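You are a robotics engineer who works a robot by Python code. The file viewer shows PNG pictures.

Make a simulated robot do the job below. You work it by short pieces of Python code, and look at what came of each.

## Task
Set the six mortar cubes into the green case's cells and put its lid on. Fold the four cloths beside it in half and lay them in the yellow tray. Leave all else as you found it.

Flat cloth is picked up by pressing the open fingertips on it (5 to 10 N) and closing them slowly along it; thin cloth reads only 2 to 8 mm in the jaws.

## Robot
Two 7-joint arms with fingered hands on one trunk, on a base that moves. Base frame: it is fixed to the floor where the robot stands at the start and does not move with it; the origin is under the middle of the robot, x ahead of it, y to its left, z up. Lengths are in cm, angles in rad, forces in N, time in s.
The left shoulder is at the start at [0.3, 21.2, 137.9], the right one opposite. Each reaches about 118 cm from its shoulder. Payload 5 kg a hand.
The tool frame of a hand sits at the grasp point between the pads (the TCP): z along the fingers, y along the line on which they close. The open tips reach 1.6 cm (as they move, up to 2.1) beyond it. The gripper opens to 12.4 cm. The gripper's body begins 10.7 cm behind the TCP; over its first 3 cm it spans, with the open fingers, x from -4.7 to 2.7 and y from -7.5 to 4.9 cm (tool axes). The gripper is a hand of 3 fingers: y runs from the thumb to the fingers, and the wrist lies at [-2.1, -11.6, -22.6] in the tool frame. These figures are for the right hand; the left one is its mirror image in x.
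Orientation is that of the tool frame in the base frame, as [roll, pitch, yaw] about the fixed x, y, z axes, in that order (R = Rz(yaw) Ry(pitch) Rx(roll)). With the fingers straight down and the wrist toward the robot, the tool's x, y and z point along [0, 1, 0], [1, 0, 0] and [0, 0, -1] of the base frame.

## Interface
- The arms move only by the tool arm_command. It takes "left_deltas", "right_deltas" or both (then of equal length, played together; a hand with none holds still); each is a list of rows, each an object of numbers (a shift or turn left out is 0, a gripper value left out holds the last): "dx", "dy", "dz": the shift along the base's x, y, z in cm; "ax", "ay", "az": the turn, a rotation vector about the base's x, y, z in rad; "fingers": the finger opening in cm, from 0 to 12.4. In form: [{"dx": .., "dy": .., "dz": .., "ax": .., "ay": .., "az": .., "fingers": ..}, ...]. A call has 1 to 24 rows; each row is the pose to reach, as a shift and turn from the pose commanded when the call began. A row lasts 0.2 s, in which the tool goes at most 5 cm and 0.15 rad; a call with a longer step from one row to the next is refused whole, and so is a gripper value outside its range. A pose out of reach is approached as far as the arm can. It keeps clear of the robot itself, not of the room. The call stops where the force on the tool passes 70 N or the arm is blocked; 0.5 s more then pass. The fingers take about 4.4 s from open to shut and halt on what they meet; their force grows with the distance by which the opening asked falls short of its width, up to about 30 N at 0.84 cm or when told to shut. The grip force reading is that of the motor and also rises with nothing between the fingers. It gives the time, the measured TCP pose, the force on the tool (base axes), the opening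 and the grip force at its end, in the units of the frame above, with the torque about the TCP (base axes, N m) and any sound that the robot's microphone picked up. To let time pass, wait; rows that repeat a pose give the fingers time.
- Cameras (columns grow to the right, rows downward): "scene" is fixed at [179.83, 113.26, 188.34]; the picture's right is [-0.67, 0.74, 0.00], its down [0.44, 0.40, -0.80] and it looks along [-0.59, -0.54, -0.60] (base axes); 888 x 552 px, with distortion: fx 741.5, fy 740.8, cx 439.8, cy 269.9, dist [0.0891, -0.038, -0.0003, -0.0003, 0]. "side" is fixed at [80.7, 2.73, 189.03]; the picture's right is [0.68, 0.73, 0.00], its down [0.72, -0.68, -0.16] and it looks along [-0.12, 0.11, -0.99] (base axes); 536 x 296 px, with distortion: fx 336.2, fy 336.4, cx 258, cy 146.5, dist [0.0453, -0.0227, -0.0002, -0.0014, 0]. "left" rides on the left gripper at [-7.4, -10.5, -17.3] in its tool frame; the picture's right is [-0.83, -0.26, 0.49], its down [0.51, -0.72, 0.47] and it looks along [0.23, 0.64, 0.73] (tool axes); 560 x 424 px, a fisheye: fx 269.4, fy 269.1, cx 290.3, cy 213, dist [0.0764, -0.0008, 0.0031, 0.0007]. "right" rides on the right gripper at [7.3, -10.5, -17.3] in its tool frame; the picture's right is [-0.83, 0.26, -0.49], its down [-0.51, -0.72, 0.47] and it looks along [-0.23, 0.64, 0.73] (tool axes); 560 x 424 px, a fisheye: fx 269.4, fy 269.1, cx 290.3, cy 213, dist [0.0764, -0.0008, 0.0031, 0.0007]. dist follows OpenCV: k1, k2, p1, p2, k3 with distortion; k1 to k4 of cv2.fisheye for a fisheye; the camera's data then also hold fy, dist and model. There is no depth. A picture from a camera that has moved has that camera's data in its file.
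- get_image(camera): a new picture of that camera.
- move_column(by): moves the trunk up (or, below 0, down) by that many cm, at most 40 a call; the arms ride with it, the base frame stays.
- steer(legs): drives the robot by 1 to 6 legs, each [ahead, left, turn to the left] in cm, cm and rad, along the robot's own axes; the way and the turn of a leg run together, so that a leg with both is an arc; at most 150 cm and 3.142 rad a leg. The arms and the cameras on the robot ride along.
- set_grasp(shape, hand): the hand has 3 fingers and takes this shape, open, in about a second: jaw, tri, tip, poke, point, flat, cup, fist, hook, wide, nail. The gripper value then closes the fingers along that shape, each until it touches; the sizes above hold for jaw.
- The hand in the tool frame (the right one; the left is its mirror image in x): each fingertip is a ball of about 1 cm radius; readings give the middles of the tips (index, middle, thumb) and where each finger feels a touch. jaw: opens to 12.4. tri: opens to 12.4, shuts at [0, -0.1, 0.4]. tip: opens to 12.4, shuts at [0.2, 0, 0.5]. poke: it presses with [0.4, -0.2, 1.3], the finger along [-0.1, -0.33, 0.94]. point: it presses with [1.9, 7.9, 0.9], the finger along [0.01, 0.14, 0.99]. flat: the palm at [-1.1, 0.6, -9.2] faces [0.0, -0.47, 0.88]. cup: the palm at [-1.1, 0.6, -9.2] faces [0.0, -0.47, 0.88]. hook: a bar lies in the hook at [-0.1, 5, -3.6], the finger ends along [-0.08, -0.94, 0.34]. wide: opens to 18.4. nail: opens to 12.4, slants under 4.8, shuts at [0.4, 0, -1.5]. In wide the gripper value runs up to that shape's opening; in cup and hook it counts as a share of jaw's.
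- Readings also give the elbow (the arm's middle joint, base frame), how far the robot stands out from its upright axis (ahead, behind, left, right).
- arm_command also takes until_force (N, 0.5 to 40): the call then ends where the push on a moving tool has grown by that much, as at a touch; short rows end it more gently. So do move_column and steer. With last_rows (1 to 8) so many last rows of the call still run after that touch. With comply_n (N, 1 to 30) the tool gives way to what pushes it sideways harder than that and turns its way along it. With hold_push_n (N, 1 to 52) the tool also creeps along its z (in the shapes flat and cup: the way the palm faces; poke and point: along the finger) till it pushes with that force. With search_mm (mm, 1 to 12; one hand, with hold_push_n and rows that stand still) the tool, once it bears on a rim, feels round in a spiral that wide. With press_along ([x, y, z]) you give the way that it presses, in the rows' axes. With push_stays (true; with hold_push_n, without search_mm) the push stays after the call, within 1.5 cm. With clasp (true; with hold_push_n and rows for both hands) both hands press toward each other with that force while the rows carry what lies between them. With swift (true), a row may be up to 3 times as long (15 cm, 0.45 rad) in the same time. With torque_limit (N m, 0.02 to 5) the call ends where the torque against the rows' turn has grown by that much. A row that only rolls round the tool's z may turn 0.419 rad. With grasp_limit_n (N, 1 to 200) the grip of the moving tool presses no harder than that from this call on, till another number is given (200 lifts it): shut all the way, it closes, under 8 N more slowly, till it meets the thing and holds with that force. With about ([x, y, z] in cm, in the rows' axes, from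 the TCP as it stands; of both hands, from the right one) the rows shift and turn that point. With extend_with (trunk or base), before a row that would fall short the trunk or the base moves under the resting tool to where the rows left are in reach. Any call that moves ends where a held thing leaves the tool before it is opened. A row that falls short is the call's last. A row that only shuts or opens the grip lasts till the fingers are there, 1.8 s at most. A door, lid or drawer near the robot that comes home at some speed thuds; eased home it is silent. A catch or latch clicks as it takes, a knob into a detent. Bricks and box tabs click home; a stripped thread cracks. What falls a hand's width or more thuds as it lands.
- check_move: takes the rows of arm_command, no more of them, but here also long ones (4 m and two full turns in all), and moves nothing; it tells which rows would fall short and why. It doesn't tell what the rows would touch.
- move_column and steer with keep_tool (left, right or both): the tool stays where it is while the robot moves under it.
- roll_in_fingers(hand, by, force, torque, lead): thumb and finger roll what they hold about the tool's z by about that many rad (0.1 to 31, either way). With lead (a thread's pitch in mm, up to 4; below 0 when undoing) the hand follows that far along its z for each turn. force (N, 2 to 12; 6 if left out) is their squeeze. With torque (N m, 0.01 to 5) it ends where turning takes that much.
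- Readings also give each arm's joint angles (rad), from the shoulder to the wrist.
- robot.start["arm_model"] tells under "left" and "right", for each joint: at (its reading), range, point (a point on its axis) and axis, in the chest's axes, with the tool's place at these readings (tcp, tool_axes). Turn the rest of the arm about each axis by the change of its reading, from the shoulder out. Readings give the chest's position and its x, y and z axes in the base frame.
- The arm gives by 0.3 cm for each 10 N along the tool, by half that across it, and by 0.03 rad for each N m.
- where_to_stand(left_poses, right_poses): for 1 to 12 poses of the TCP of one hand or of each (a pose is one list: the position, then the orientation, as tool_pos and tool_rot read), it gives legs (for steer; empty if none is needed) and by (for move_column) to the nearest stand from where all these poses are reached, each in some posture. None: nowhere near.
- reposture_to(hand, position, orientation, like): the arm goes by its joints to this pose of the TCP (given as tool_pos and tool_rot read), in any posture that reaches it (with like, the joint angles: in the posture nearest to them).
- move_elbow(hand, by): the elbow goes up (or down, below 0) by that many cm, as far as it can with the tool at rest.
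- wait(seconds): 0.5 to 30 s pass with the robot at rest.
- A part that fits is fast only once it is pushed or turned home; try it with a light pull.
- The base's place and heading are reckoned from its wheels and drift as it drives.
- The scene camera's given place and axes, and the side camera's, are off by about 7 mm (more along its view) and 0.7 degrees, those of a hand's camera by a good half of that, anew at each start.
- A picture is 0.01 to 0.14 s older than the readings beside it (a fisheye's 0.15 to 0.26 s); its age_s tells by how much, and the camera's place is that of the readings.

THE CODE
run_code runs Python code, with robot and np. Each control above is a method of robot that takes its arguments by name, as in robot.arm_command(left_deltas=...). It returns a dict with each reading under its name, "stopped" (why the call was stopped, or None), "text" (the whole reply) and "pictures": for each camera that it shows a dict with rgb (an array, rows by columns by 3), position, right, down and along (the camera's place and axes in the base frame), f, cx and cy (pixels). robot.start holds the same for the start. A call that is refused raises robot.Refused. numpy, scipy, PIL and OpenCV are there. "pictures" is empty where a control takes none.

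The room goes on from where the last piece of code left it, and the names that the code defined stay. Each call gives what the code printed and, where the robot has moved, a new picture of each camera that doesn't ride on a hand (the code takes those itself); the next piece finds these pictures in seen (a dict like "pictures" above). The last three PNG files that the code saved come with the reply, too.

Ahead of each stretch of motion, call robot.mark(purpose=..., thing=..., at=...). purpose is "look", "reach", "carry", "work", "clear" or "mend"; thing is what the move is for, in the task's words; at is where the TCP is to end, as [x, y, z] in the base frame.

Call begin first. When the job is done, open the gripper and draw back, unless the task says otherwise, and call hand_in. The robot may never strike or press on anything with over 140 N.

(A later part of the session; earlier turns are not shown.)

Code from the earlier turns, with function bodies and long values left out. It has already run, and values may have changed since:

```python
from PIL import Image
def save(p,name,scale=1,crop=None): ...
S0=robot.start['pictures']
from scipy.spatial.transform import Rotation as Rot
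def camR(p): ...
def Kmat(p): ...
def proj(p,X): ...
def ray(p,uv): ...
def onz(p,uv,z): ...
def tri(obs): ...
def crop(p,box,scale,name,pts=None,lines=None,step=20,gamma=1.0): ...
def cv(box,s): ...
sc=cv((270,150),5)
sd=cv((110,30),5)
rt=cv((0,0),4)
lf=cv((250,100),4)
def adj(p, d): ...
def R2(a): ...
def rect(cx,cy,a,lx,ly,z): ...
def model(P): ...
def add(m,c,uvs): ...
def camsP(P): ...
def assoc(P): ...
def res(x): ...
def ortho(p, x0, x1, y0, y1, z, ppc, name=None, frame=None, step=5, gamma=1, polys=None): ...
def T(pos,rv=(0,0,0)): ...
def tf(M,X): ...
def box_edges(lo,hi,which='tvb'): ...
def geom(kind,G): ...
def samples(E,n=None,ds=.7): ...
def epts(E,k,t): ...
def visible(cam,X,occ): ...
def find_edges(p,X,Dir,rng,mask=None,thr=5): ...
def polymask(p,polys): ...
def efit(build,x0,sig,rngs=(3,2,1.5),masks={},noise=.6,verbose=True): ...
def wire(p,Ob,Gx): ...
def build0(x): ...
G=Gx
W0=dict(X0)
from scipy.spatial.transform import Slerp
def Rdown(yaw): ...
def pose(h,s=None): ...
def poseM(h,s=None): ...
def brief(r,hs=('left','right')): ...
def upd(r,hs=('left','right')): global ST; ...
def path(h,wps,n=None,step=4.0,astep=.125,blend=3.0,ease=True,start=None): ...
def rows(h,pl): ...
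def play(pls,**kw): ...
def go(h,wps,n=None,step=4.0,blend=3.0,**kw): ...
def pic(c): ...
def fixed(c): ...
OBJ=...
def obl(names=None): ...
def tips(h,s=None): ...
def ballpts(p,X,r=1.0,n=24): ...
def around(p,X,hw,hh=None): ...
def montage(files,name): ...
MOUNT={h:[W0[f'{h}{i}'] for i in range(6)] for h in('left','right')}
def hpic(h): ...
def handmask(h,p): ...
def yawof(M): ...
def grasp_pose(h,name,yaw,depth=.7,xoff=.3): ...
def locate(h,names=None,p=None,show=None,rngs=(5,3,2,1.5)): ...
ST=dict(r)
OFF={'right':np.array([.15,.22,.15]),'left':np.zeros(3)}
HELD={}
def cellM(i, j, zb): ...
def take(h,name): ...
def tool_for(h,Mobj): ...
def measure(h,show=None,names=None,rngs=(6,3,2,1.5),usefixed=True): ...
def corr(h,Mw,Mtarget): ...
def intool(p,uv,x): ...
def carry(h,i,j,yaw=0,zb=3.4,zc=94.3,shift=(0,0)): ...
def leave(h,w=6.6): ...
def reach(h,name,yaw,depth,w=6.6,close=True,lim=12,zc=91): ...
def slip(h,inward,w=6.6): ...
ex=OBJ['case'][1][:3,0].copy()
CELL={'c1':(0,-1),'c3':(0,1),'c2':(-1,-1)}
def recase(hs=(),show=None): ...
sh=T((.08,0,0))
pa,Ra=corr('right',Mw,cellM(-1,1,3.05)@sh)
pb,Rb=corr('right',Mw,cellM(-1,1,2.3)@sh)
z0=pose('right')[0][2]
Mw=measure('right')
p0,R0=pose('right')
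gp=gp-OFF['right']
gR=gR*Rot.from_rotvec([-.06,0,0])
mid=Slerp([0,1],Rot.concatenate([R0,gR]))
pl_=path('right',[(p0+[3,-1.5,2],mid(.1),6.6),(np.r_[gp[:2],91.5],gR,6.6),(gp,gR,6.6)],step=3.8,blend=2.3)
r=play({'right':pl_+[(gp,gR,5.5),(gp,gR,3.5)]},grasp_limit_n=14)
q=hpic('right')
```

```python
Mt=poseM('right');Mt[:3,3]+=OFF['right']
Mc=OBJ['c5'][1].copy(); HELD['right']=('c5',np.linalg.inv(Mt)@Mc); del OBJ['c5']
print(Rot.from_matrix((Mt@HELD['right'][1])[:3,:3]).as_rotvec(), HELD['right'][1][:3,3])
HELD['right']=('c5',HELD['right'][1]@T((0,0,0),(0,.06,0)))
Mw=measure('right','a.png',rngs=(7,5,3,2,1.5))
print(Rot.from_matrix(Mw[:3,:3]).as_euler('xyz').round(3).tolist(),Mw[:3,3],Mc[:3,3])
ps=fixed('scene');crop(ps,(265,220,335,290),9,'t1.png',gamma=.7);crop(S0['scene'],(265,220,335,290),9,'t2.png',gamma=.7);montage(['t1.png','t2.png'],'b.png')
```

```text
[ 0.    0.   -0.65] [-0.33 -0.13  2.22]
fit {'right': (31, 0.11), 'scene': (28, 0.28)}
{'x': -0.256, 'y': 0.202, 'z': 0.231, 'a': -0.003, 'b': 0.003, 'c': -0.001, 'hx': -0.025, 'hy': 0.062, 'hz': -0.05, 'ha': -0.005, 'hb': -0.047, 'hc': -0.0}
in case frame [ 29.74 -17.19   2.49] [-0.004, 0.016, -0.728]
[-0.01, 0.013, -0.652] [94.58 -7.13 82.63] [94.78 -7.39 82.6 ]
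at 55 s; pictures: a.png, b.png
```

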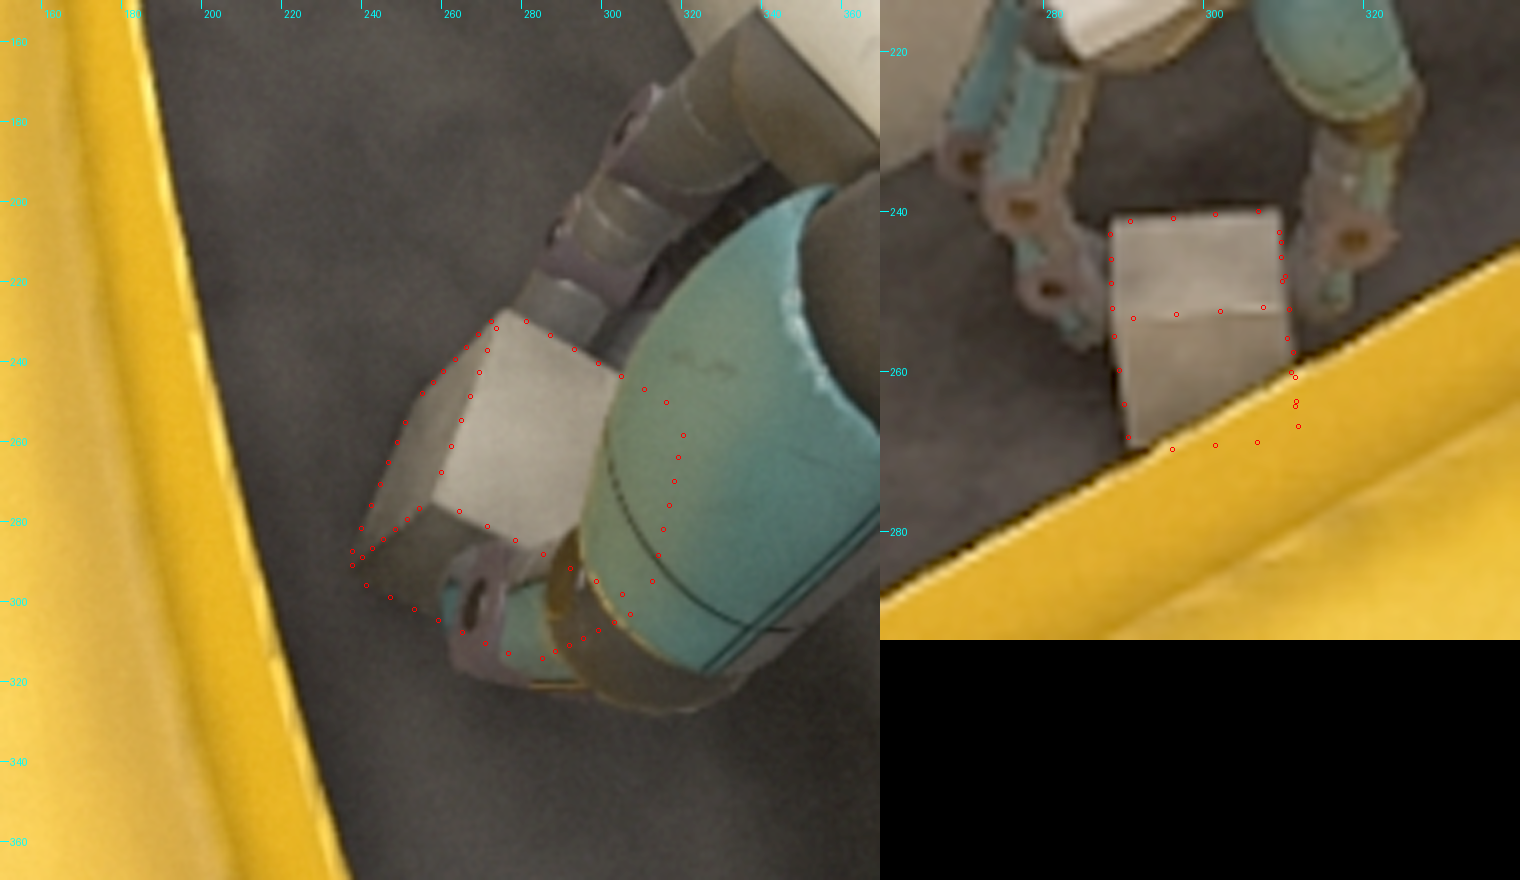

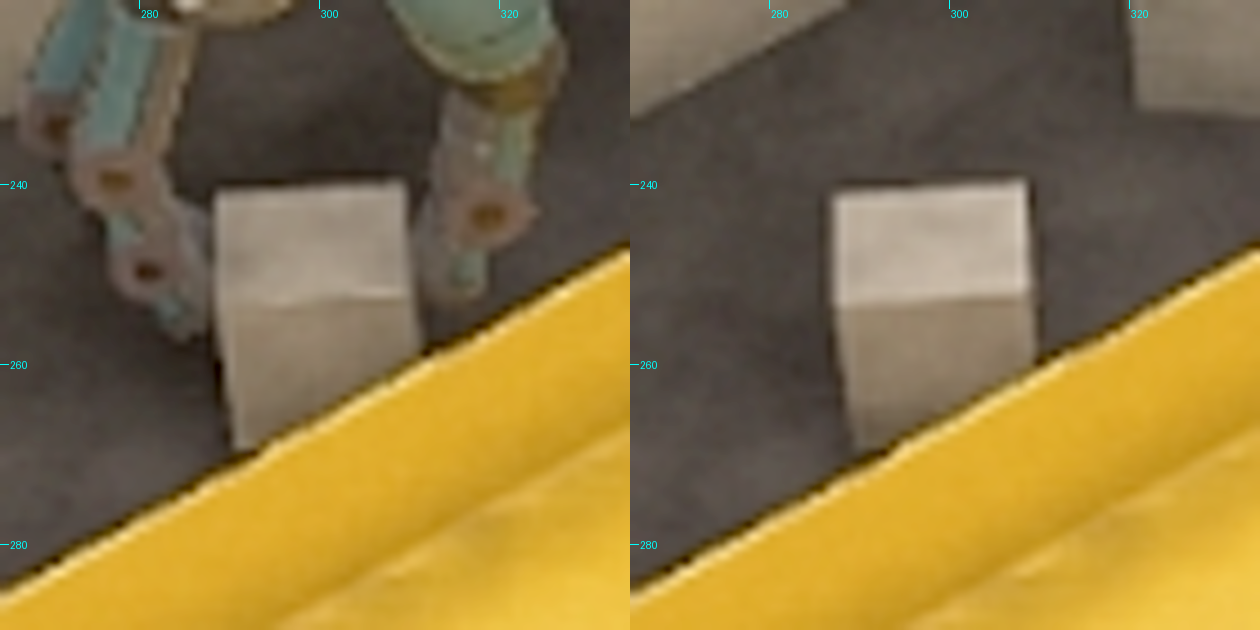

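```python
Mt=poseM('right');Mt[:3,3]+=[-.256,.2,.23]
Mlev=T(Mw[:3,3],(0,0,yawof(Mw)))
HELD['right']=('c5',np.linalg.inv(Mt)@Mlev@T((0,0,-.05))); print(HELD['right'][1][:3,3])
OFF['right']=np.array([.1,.05,.2])
carry('right',1,-1,shift=(-.05,0),zb=3.3)
Mw=measure('right','a.png')
```

```text
[-0.28 -0.17  2.31]
t 58.9 stopped None base [9.51, 26.59, 0.003]
  right [71.11, 4.83, 87.99] [3.08, -0.002, 1.65] F [0.4, 0.3, -3.0] M [-0.01, 0.03, -0.01] w 4.62 ff 14.1 elb [19.1, -11.3, 93.92] q [0.244, 0.37, -0.199, 1.99, 0.246, -1.326, 0.258]
  extra {'right_touch': [[0.79, 2.51, 0.39], [-1.6, 2.51, 0.54], [0.09, -2.47, 0.35]], "right joints allow a turn about the tool's z of": [2.094, -3.84]}
fit {'right': (507, 0.2), 'scene': (21, 0.43)}
{'x': 0.257, 'y': -0.009, 'z': 0.28, 'a': 0.002, 'b': 0.002, 'c': 0.0, 'hx': -0.084, 'hy': 0.072, 'hz': 0.064, 'ha': 0.017, 'hb': -0.002, 'hc': 0.005}
in case frame [ 7.39 -3.69  5.87] [0.019, -0.006, 0.003]
at 59 s; pictures: scene, side, a.png
```

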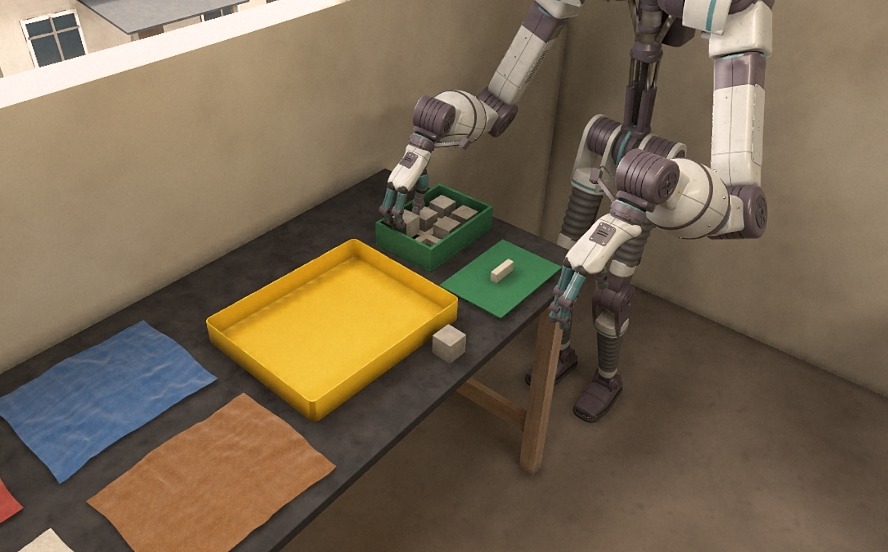

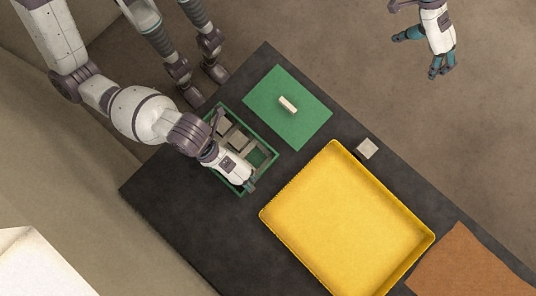

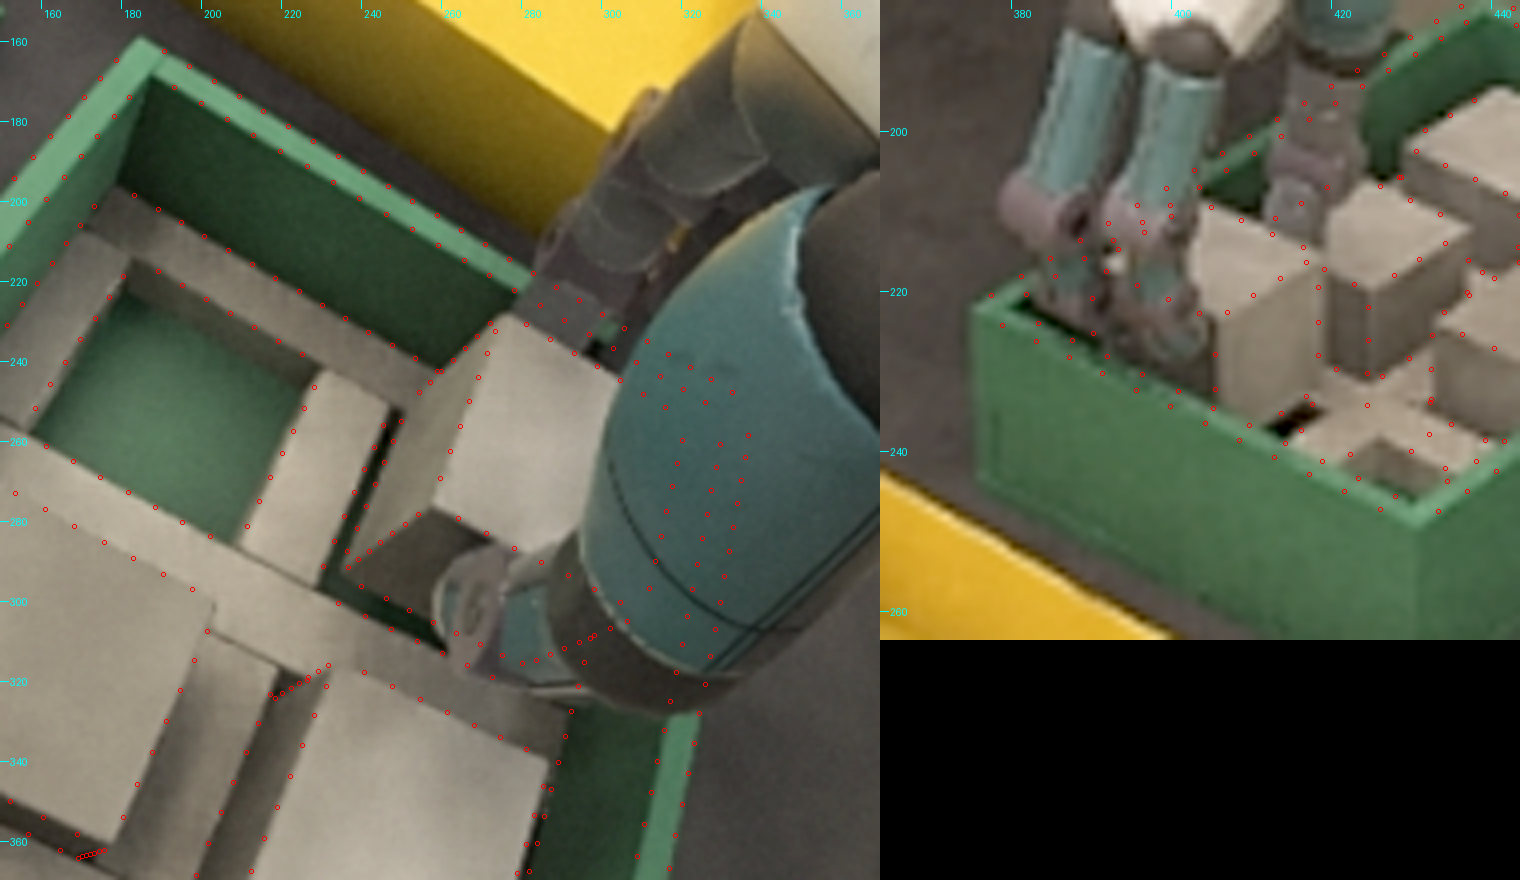

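```python
sh=T((-.05,0,0))
pa,Ra=corr('right',Mw,cellM(1,-1,3.0)@sh); pb,Rb=corr('right',Mw,cellM(1,-1,2.1)@sh)
z0=pose('right')[0][2]
HELD['right']=('c5',HELD['right'][1]@T((-.08,.07,.06),(.017,0,.005)))
r=play({'right':[(pa,Ra,None)]+[(pa+(pb-pa)*t,Rb,None) for t in(.3,.6,.85,1)]},until_force=3)
print('went down',z0-pose('right')[0][2])
Mw=measure('right')
```

```text
t 60.3 stopped stopped in row 5 (right hand): the force on the tool changed by as much as was asked; the commanded pose now lies on the row's line, as far along as the tool got base [9.51, 26.59, 0.003]
  right [71.15, 4.84, 87.32] [3.089, 0.016, 1.649] F [0.4, 0.3, -3.1] M [-0.01, 0.04, -0.02] w 4.62 ff 14.5 elb [19.2, -11.21, 93.91] q [0.246, 0.368, -0.211, 1.979, 0.229, -1.328, 0.258]
  extra {'right_touch': [[0.8, 2.47, 0.37], [-1.62, 2.5, 0.49], [0.12, -2.53, 0.29]], "right joints allow a turn about the tool's z of": [2.269, -3.84], 'stopped in row 5 (right hand)': "the force on the tool changed by as much as was asked; the commanded pose now lies on the row's line, as far along as the tool got"}
went down 0.6700000000000017
fit {'right': (507, 0.27), 'scene': (20, 0.41)}
{'x': 0.06, 'y': 0.02, 'z': 0.044, 'a': 0.004, 'b': 0.003, 'c': 0.0, 'hx': -0.039, 'hy': -0.0, 'hz': 0.011, 'ha': 0.004, 'hb': 0.003, 'hc': -0.0}
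in case frame [ 7.18 -3.68  4.98] [0.006, 0.008, 0.002]
at 60 s; pictures: scene, side
```

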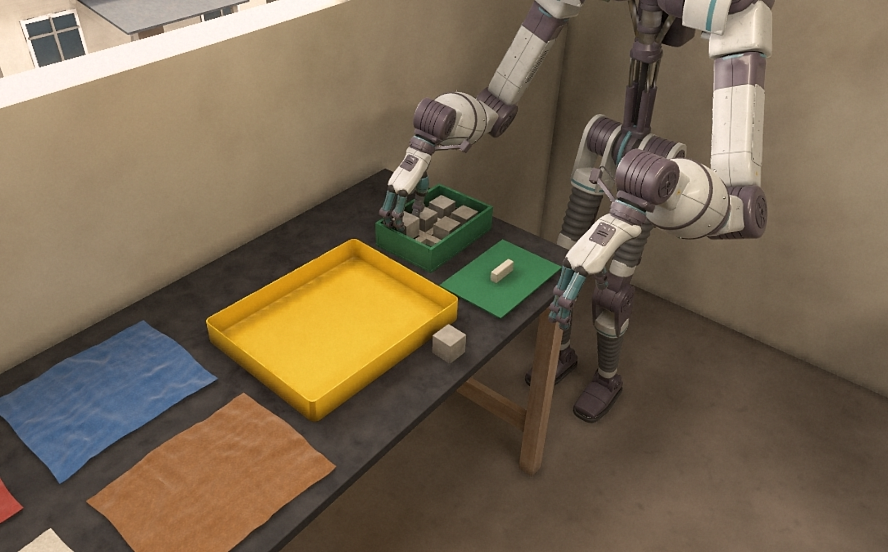

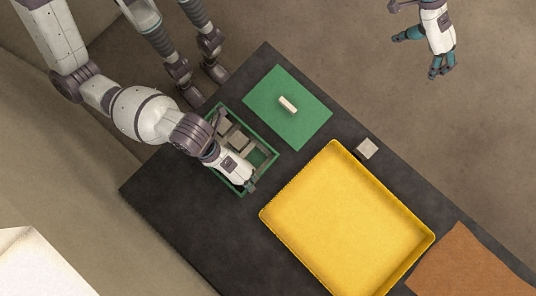

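```python
recase()
Mw=measure('right','a.png')
```

```text
fit {'scene': (299, 0.09), 'side': (218, 0.1)}
case moved 0.05 0.05 0.0 {'c1': [-0.06, 0.02, 0.1, -0.01], 'c3': [-0.12, -0.09, 0.03, 0.01], 'c2': [-0.01, 0.04, -0.05, -0.01], 'c4': [0.13, 0.07, -0.0, -0.0]}
fit {'right': (490, 0.25), 'scene': (22, 0.4)}
{'x': 0.074, 'y': 0.069, 'z': 0.069, 'a': 0.001, 'b': 0.001, 'c': 0.0, 'hx': -0.027, 'hy': -0.01, 'hz': -0.015, 'ha': 0.005, 'hb': 0.004, 'hc': -0.002}
in case frame [ 7.17 -3.7   4.98] [0.004, 0.008, -0.001]
at 60 s; pictures: a.png
```

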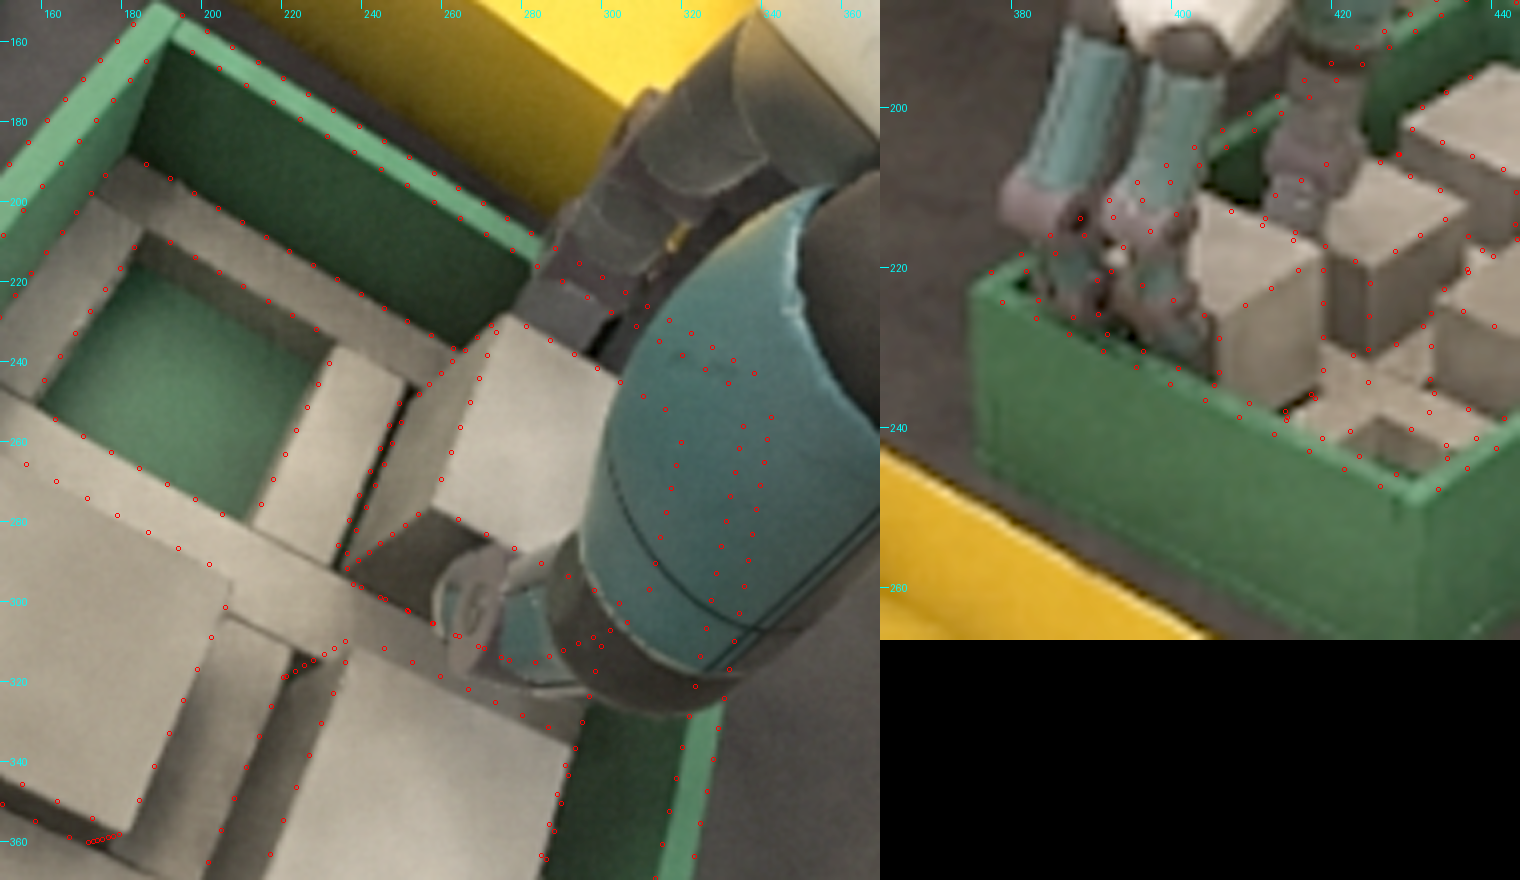

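```python
p0,R0=pose('right')
r=play({'right':[(p0+.17*ex,R0,None),(p0+.17*ex+[0,0,-.2],R0,None),(p0+.15*ex+[0,0,-.45],R0,None)]},until_force=7)
Mw=measure('right','a.png')
```

```text
t 61.4 stopped None base [9.5, 26.59, 0.003]
  right [71.28, 4.87, 87.21] [3.082, 0.017, 1.648] F [-1.4, 0.5, 2.4] M [-0.04, -0.18, 0.01] w 4.62 ff 13.6 elb [19.21, -11.11, 93.91] q [0.246, 0.368, -0.213, 1.976, 0.225, -1.318, 0.257]
  extra {'right_touch': [[0.84, 2.53, 0.46], [-1.6, 3.41, 0.52], [0.1, -2.45, 0.33]], "right joints allow a turn about the tool's z of": [2.269, -3.84]}
fit {'right': (492, 0.27), 'scene': (21, 0.12)}
{'x': 0.122, 'y': -0.027, 'z': 0.194, 'a': 0.004, 'b': 0.003, 'c': -0.001, 'hx': -0.094, 'hy': 0.013, 'hz': 0.059, 'ha': -0.001, 'hb': 0.007, 'hc': 0.001}
in case frame [ 7.28 -3.75  5.07] [0.0, 0.006, 0.001]
at 62 s; pictures: scene, side, a.png
```

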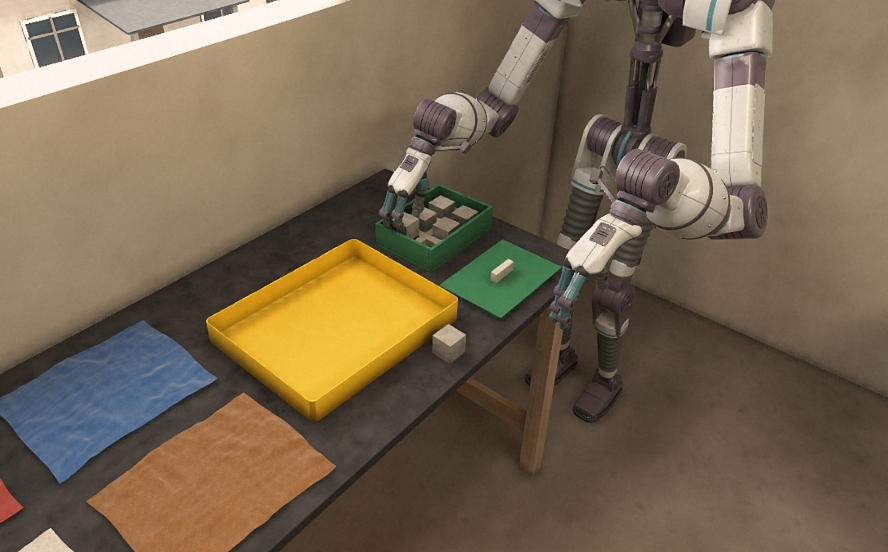

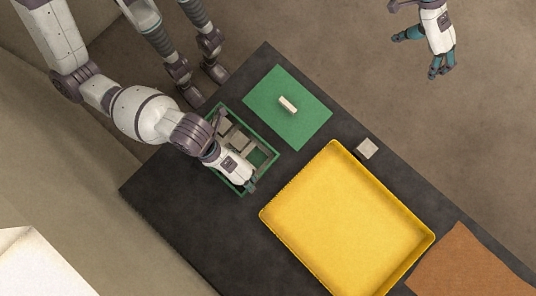

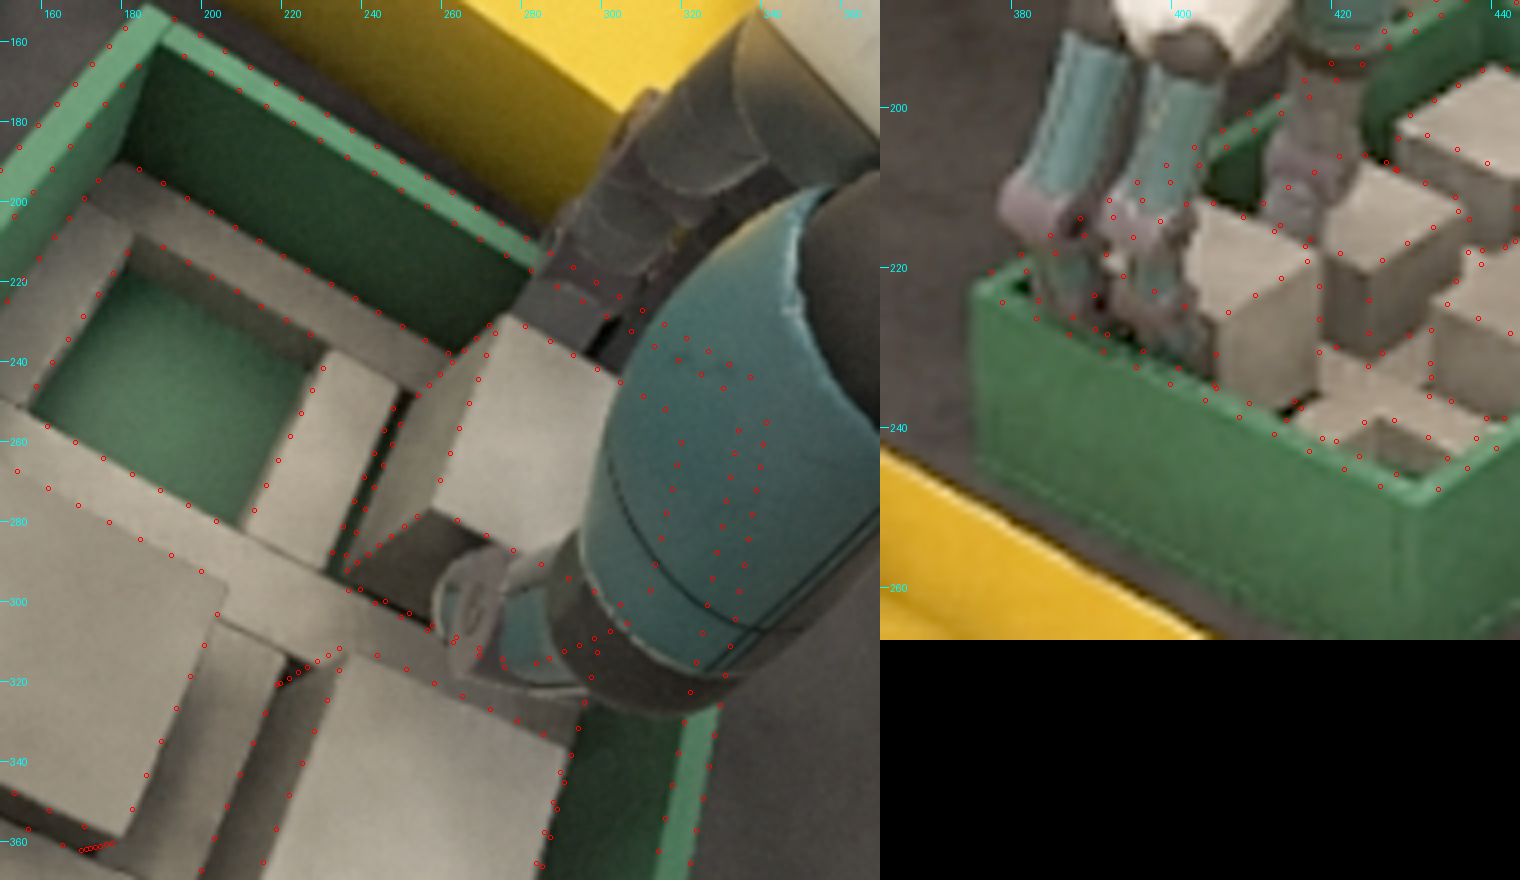

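```python
p0,R0=pose('right')
robot.mark(purpose='clear',thing='mortar cube',at=[p0[0],p0[1],89.5])
play({'right':[(p0+.05*ex+[0,0,.33],R0,None),(p0+.05*ex+[0,0,.33],R0,5.3),(p0+[0,0,.7],R0,5.6),(p0+[0,0,1.6],R0,6.0),(p0+[0,0,3.0],R0,6.6)]})
OBJ['c5']=('cube',cellM(1,-1,.8));CELL['c5']=(1,-1)
recase(('right',),'a.png')
```

```text
t 64.3 stopped None base [9.51, 26.59, 0.003]
  right [71.3, 4.86, 89.87] [3.089, 0.016, 1.649] F [0.3, 0.2, -0.4] M [-0.01, 0.02, -0.01] w 6.48 ff 0.0 elb [20.41, -11.4, 94.21] q [0.272, 0.374, -0.206, 2.009, 0.243, -1.382, 0.262]
  extra {"right joints allow a turn about the tool's z of": [2.094, -3.84]}
fit {'scene': (344, 0.1), 'side': (210, 0.13), 'right': (370, 0.24)}
case moved 0.26 0.1 0.009 {'c1': [-0.21, -0.27, -0.27, -0.0], 'c3': [0.11, -0.22, 0.0, 0.01], 'c2': [0.09, 0.2, 0.08, -0.07], 'c4': [0.0, 0.05, 0.0, -0.01], 'c5': [-0.26, -0.11, 0.31, -0.05]}
at 64 s; pictures: scene, side, a.png
```

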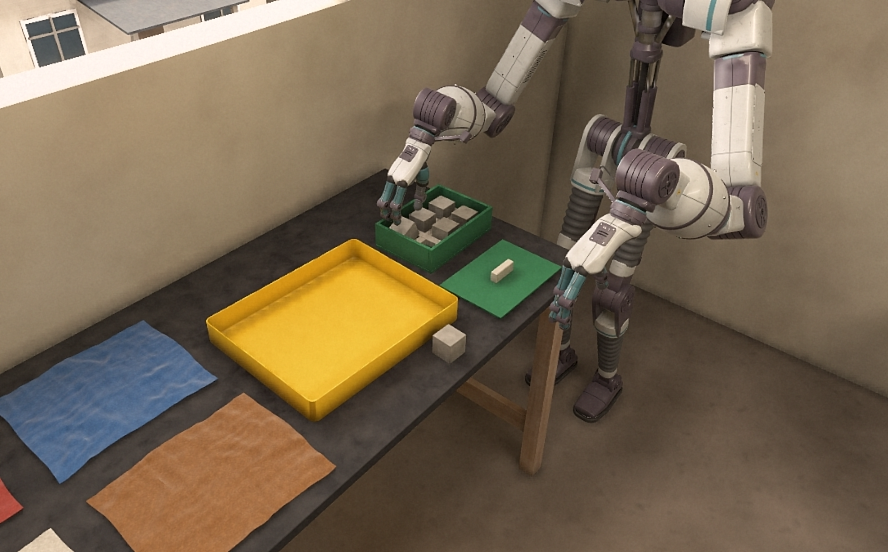

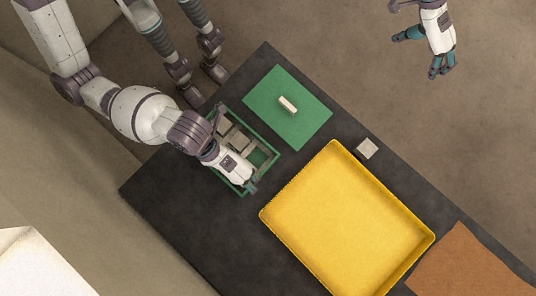

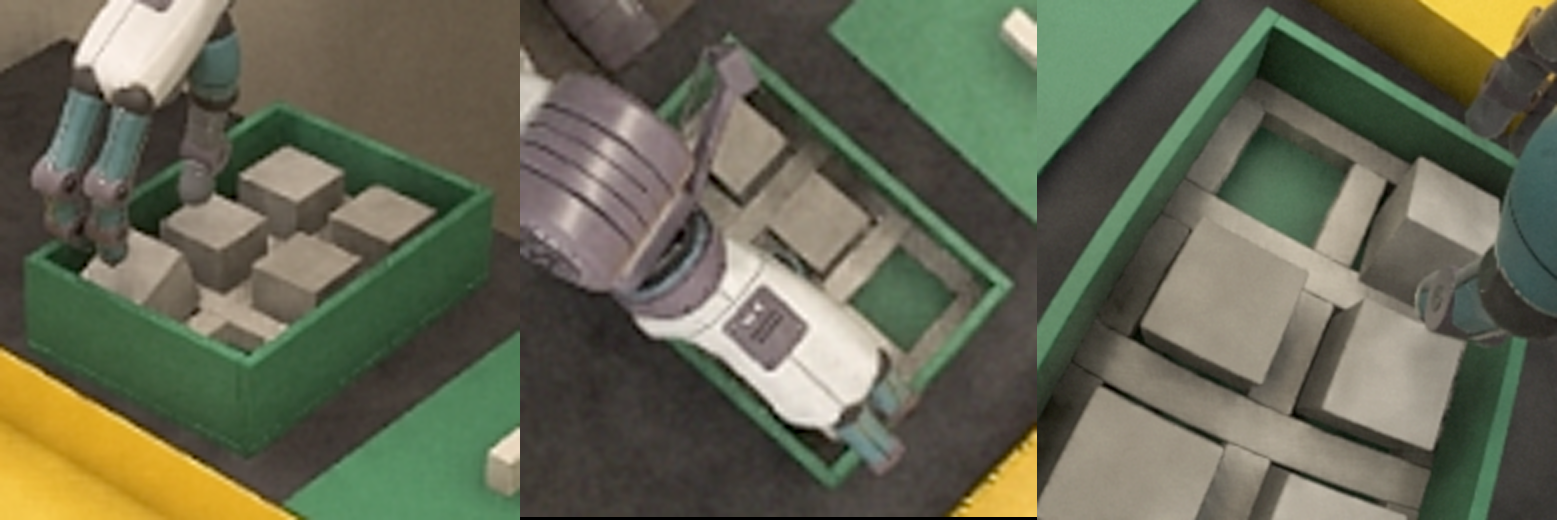

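```python
def fitcube(name,init,hs=('right',),show='a.png'):
    F={c:fixed(c) for c in('scene',)};Hp={h:hpic(h) for h in hs};Mc=OBJ['case'][1]
    x0=dict(zip(['x','y','z','a','b','c'],init));sg=dict(x=.5,y=.3,z=.4,a=.05,b=.15,c=.08)
    for h in hs:
        for i in range(6): x0[h+str(i)]=0;sg[h+str(i)]=.3 if i<3 else .01
    def build(x):
        Ob=[(k,M,None) for n,(k,M) in OBJ.items() if n!=name and n in('case',*CELL)]+[('cube',Mc@T((x['x'],x['y'],x['z']),(x['a'],x['b'],x['c'])),None)]
        Cs=dict(F);Cs.update({h:adj(Hp[h],[x[h+str(i)] for i in range(6)]) for h in hs});return Cs,Ob,G
    mk=[(560,150),(420,150),(380,130),(340,135),(280,185),(275,230),(298,243),(290,290),(250,295),(250,335),(335,335),(392,268),(410,330),(470,360),(490,424),(560,424)]
    x=efit(build,x0,sg,rngs=(7,5,3,2,1.5),masks={h:polymask(Hp[h],[mk if h=='right' else [(581-a,b) for a,b in mk]]) for h in hs});Cs,Ob,_=build(x)
    print({k:round(float(v),3) for k,v in x.items()})
    M=np.linalg.inv(Mc)@Ob[-1][1];c=G['cs']/2
    print(tf(M,[[a,b,z] for z in(-c,c) for a in(-c,c) for b in(-c,c)]))
    fl=[]
    for c_,f in Cs.items():
        hw,sc_={'scene':(30,12)}.get(c_,(70,5));E=geom('cubeall',G)[0]
        crop(f,around(f,Ob[-1][1][:3,3],hw),sc_,c_+'_t.png',gamma=.7,lines=[proj(f,tf(Ob[-1][1],e)) for e in E]);fl.append(c_+'_t.png')
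    montage(fl,show);return Ob[-1][1],Cs
for n in('c1','c2'): OBJ[n]=('cube',cellM(*CELL[n],.8)@T((-.1,0,0)))
M5,Cs5=fitcube('c5',[7.7,-3.7,4.0,0,.33,0])
```

```text
fit {'scene': (414, 0.11), 'right': (383, 0.22)}
{'x': 7.431, 'y': -3.926, 'z': 4.069, 'a': 0.001, 'b': 0.415, 'c': 0.003, 'right0': 0.238, 'right1': -0.196, 'right2': -0.077, 'right3': 0.001, 'right4': -0.004, 'right5': 0.003}
[[ 4.2  -6.39  2.81]
 [ 4.19 -1.48  2.81]
 [ 8.7  -6.38  0.83]
 [ 8.68 -1.46  0.83]
 [ 6.18 -6.39  7.3 ]
 [ 6.17 -1.48  7.31]
 [10.68 -6.38  5.32]
 [10.66 -1.46  5.33]]
at 64 s; pictures: a.png
```

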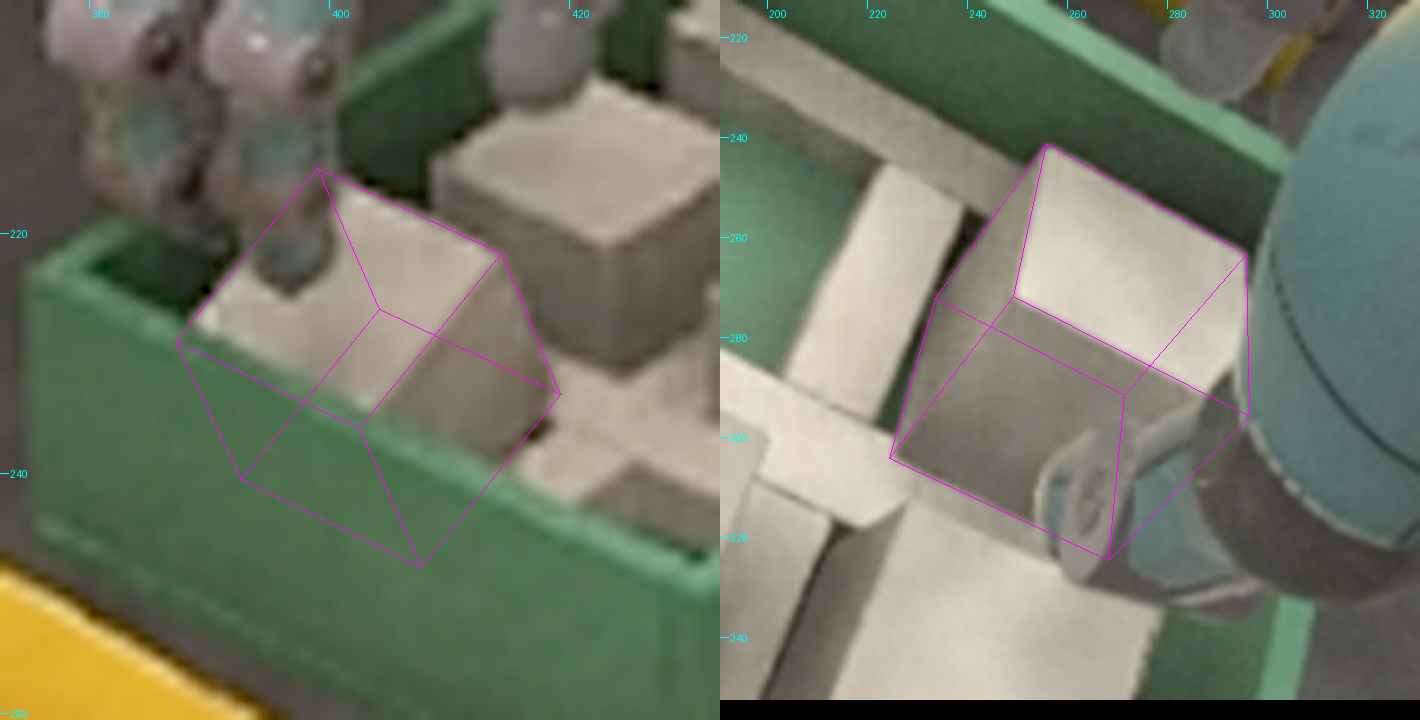

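```python
Mi=np.linalg.inv(poseM('right',robot.start));q0=adj(S0['right'],MOUNT['right'])
print('thumb IP open',intool(q0,[(258,328)],1.3),'tip',robot.start['right_fingertips'][2])
Mi=np.linalg.inv(poseM('right'));q=hpic('right');print('thumb IP now',intool(q,[(264.5,312)],1.3),ST['right_fingertips'])
Cs0,_,_=build0(W0)
for z in(84.6,85.2):
    pass
ims=[ortho(Cs0[c],76,132,-6,40,85.2,12,step=5) for c in ('scene','side')]
Image.fromarray(np.hstack(ims)).save('a.png')
print(tri([(Cs0['scene'],sc((940,742))[0]),(Cs0['side'],sd((1122,543))[0]),(Cs0['left'],lf((322,520))[0])]))
print(tri([(Cs0['scene'],sc((420,443))[0]),(Cs0['side'],sd((742,922))[0]),(Cs0['left'],lf((1040,58))[0]),(Cs0['right'],rt((880,321))[0])]))
```

```text
thumb IP open [[ 1.3  -6.56 -1.8 ]] tip [0.01, -7.19, 0.16]
thumb IP now [[ 1.3  -5.42 -1.94]] [[0.9, 4.19, 0.5], [-1.59, 4.34, 0.48], [0.07, -4.44, 0.34]]
(array([83.48, 33.22, 86.14]), [array([ 0.3, -0.1]), array([-0.4,  0.4]), array([-0.9,  0.2])])
(array([84.14,  0.3 , 85.96]), [array([-0.1,  0.3]), array([-0.2,  0.4]), array([0.7, 0.1]), array([-0.7, -0.7])])
at 64 s; pictures: a.png
```

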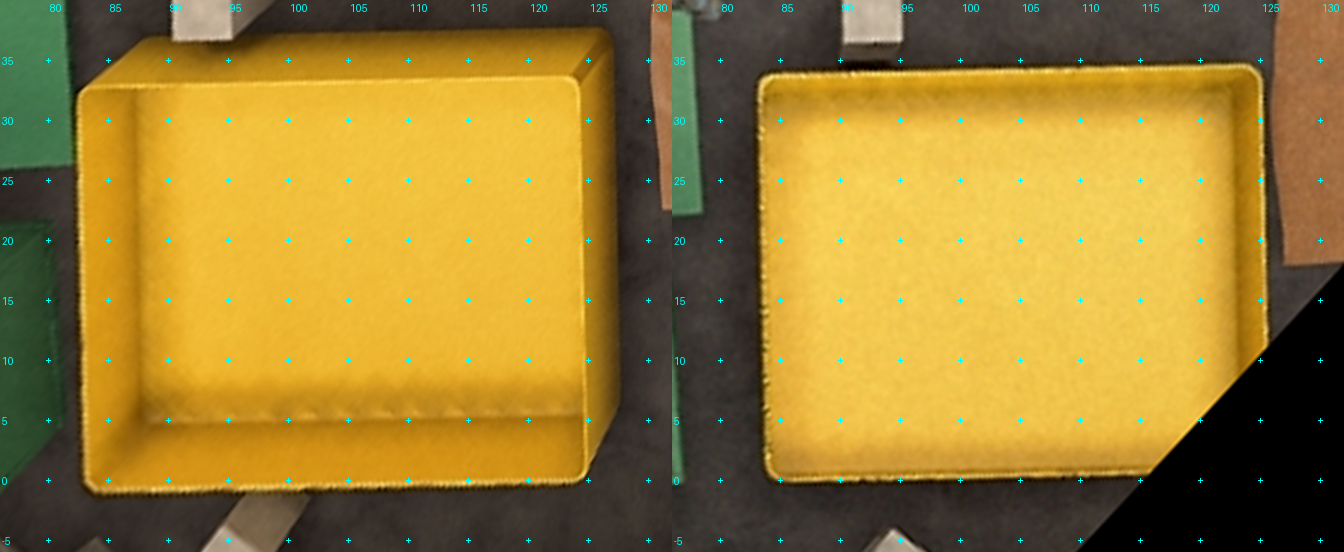

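```python
OBJ['c5']=('cube',M5);Mc=OBJ['case'][1];Rc=Rdown(yawof(Mc))
OFF['right']=np.array([.15,0,.18])
def thumb_at(x,y,z,tip=(0,-6.1,.26)): return tf(Mc,[x,y,z])[0]-Rc.apply(tip)-OFF['right']
robot.mark(purpose='mend',thing='mortar cube',at=thumb_at(4.8,-3.9,4.3).round(1).tolist())
p0,R0=pose('right');pa=thumb_at(3.65,-3.9,9.3)
pl_=[(p0+(pa-p0)*t,Rc if t>.5 else R0,f) for t,f in zip((.15,.35,.55,.75,.9,1),(7.6,8.6,9.6,10.2,10.2,10.2))]+[(thumb_at(3.65,-3.9,z),Rc,10.2) for z in(8.7,7.8,6.8,5.9,5.3,5.0)]
r=play({'right':pl_},until_force=4)
d,a,q=locate('right',names=['case','c1','c3','c5','lid'])
print(ST['right_fingertips'],'tips in case frame',tf(np.linalg.inv(Mc),tips('right')+d))
crop(q,(130,130,400,400),3,'t1.png',pts=wire(q,obl(),G)+ballpts(q,tips('right')+d),gamma=.7)
ps=fixed('scene');crop(ps,around(ps,M5[:3,3],50),8,'t2.png',pts=ballpts(ps,tips('right')+d,n=10),gamma=.7);montage(['t1.png','t2.png'],'a.png')
```

```text
t 67.4 stopped stopped in row 10 (right hand): the force on the tool changed by as much as was asked; the commanded pose now lies on the row's line, as far along as the tool got base [9.51, 26.58, 0.003]
  right [73.9, 4.92, 87.12] [3.14, 0.003, 1.649] F [0.2, 0.1, -0.1] M [-0.02, 0.03, 0.0] w 10.16 ff 0.1 elb [22.71, -10.5, 94.48] q [0.326, 0.354, -0.223, 1.89, 0.264, -1.367, 0.243]
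  extra {"right joints allow a turn about the tool's z of": [2.269, -3.665], 'stopped in row 10 (right hand)': "the force on the tool changed by as much as was asked; the commanded pose now lies on the row's line, as far along as the tool got"}
fit {'right': (326, 0.24)}
true-told {'x': 0.055, 'y': 0.057, 'z': 0.053, 'a': 0.002, 'b': 0.007, 'c': -0.0}
[[0.88, 5.97, 0.51], [-1.61, 6.03, 0.46], [0.03, -6.16, 0.24]] tips in case frame [[15.73 -2.94  6.53]
 [15.77 -5.43  6.59]
 [ 3.59 -3.7   6.78]]
at 67 s; pictures: scene, side, a.png
```

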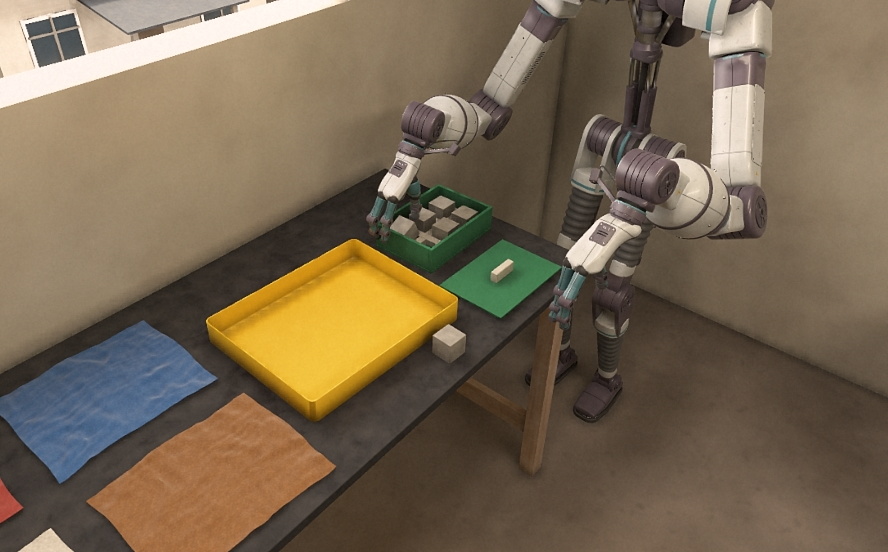

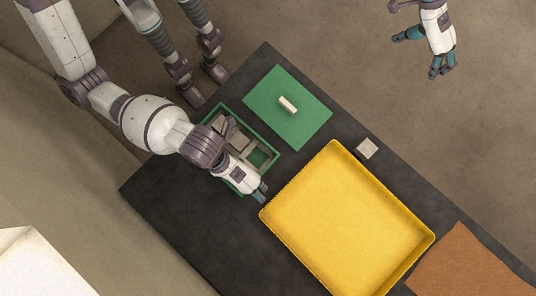

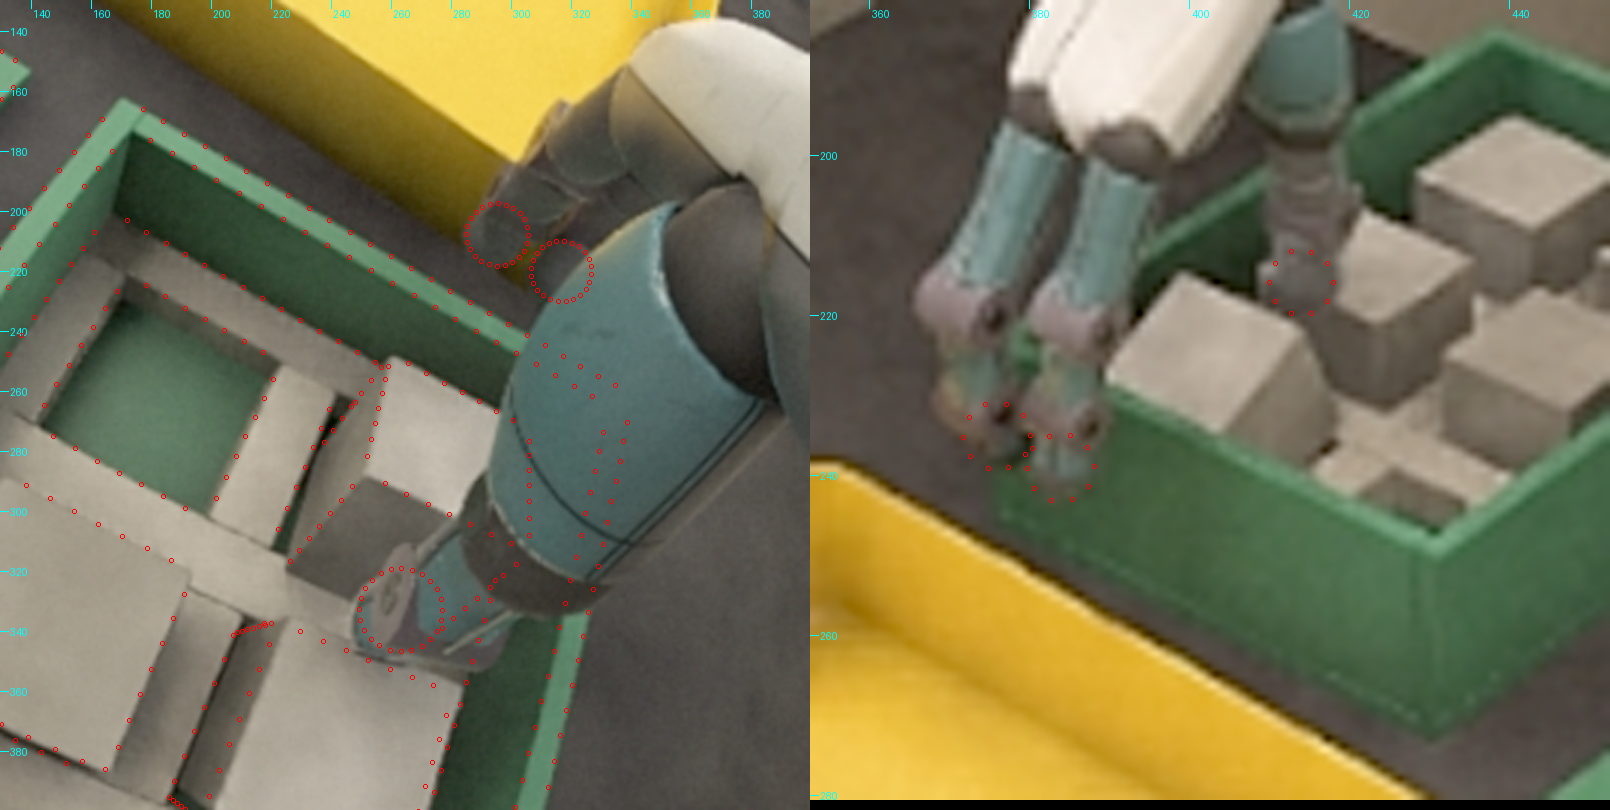

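```python
M1,_=fitcube('c1',[.2,-3.8,3.26,0,0,0],show='a.png');OBJ['c1']=('cube',M1)
M5,_=fitcube('c5',[7.43,-3.93,4.07,0,.415,0],show='b.png');OBJ['c5']=('cube',M5)
```

```text
fit {'scene': (421, 0.1), 'right': (332, 0.27)}
{'x': 0.205, 'y': -3.935, 'z': 3.229, 'a': -0.01, 'b': -0.007, 'c': -0.001, 'right0': 0.137, 'right1': -0.206, 'right2': 0.031, 'right3': -0.005, 'right4': -0.006, 'right5': 0.001}
[[-2.24 -6.41  0.78]
 [-2.23 -1.5   0.73]
 [ 2.68 -6.42  0.81]
 [ 2.68 -1.5   0.77]
 [-2.27 -6.36  5.69]
 [-2.26 -1.45  5.64]
 [ 2.64 -6.37  5.72]
 [ 2.65 -1.46  5.68]]
fit {'scene': (422, 0.1), 'right': (335, 0.27)}
{'x': 7.426, 'y': -3.928, 'z': 4.078, 'a': 0.003, 'b': 0.421, 'c': 0.007, 'right0': 0.165, 'right1': -0.202, 'right2': 0.037, 'right3': -0.005, 'right4': -0.007, 'right5': 0.002}
[[ 4.19 -6.4   2.83]
 [ 4.17 -1.48  2.85]
 [ 8.68 -6.36  0.82]
 [ 8.65 -1.45  0.84]
 [ 6.2  -6.41  7.31]
 [ 6.17 -1.49  7.33]
 [10.69 -6.37  5.3 ]
 [10.66 -1.46  5.33]]
at 67 s; pictures: a.png, b.png
```

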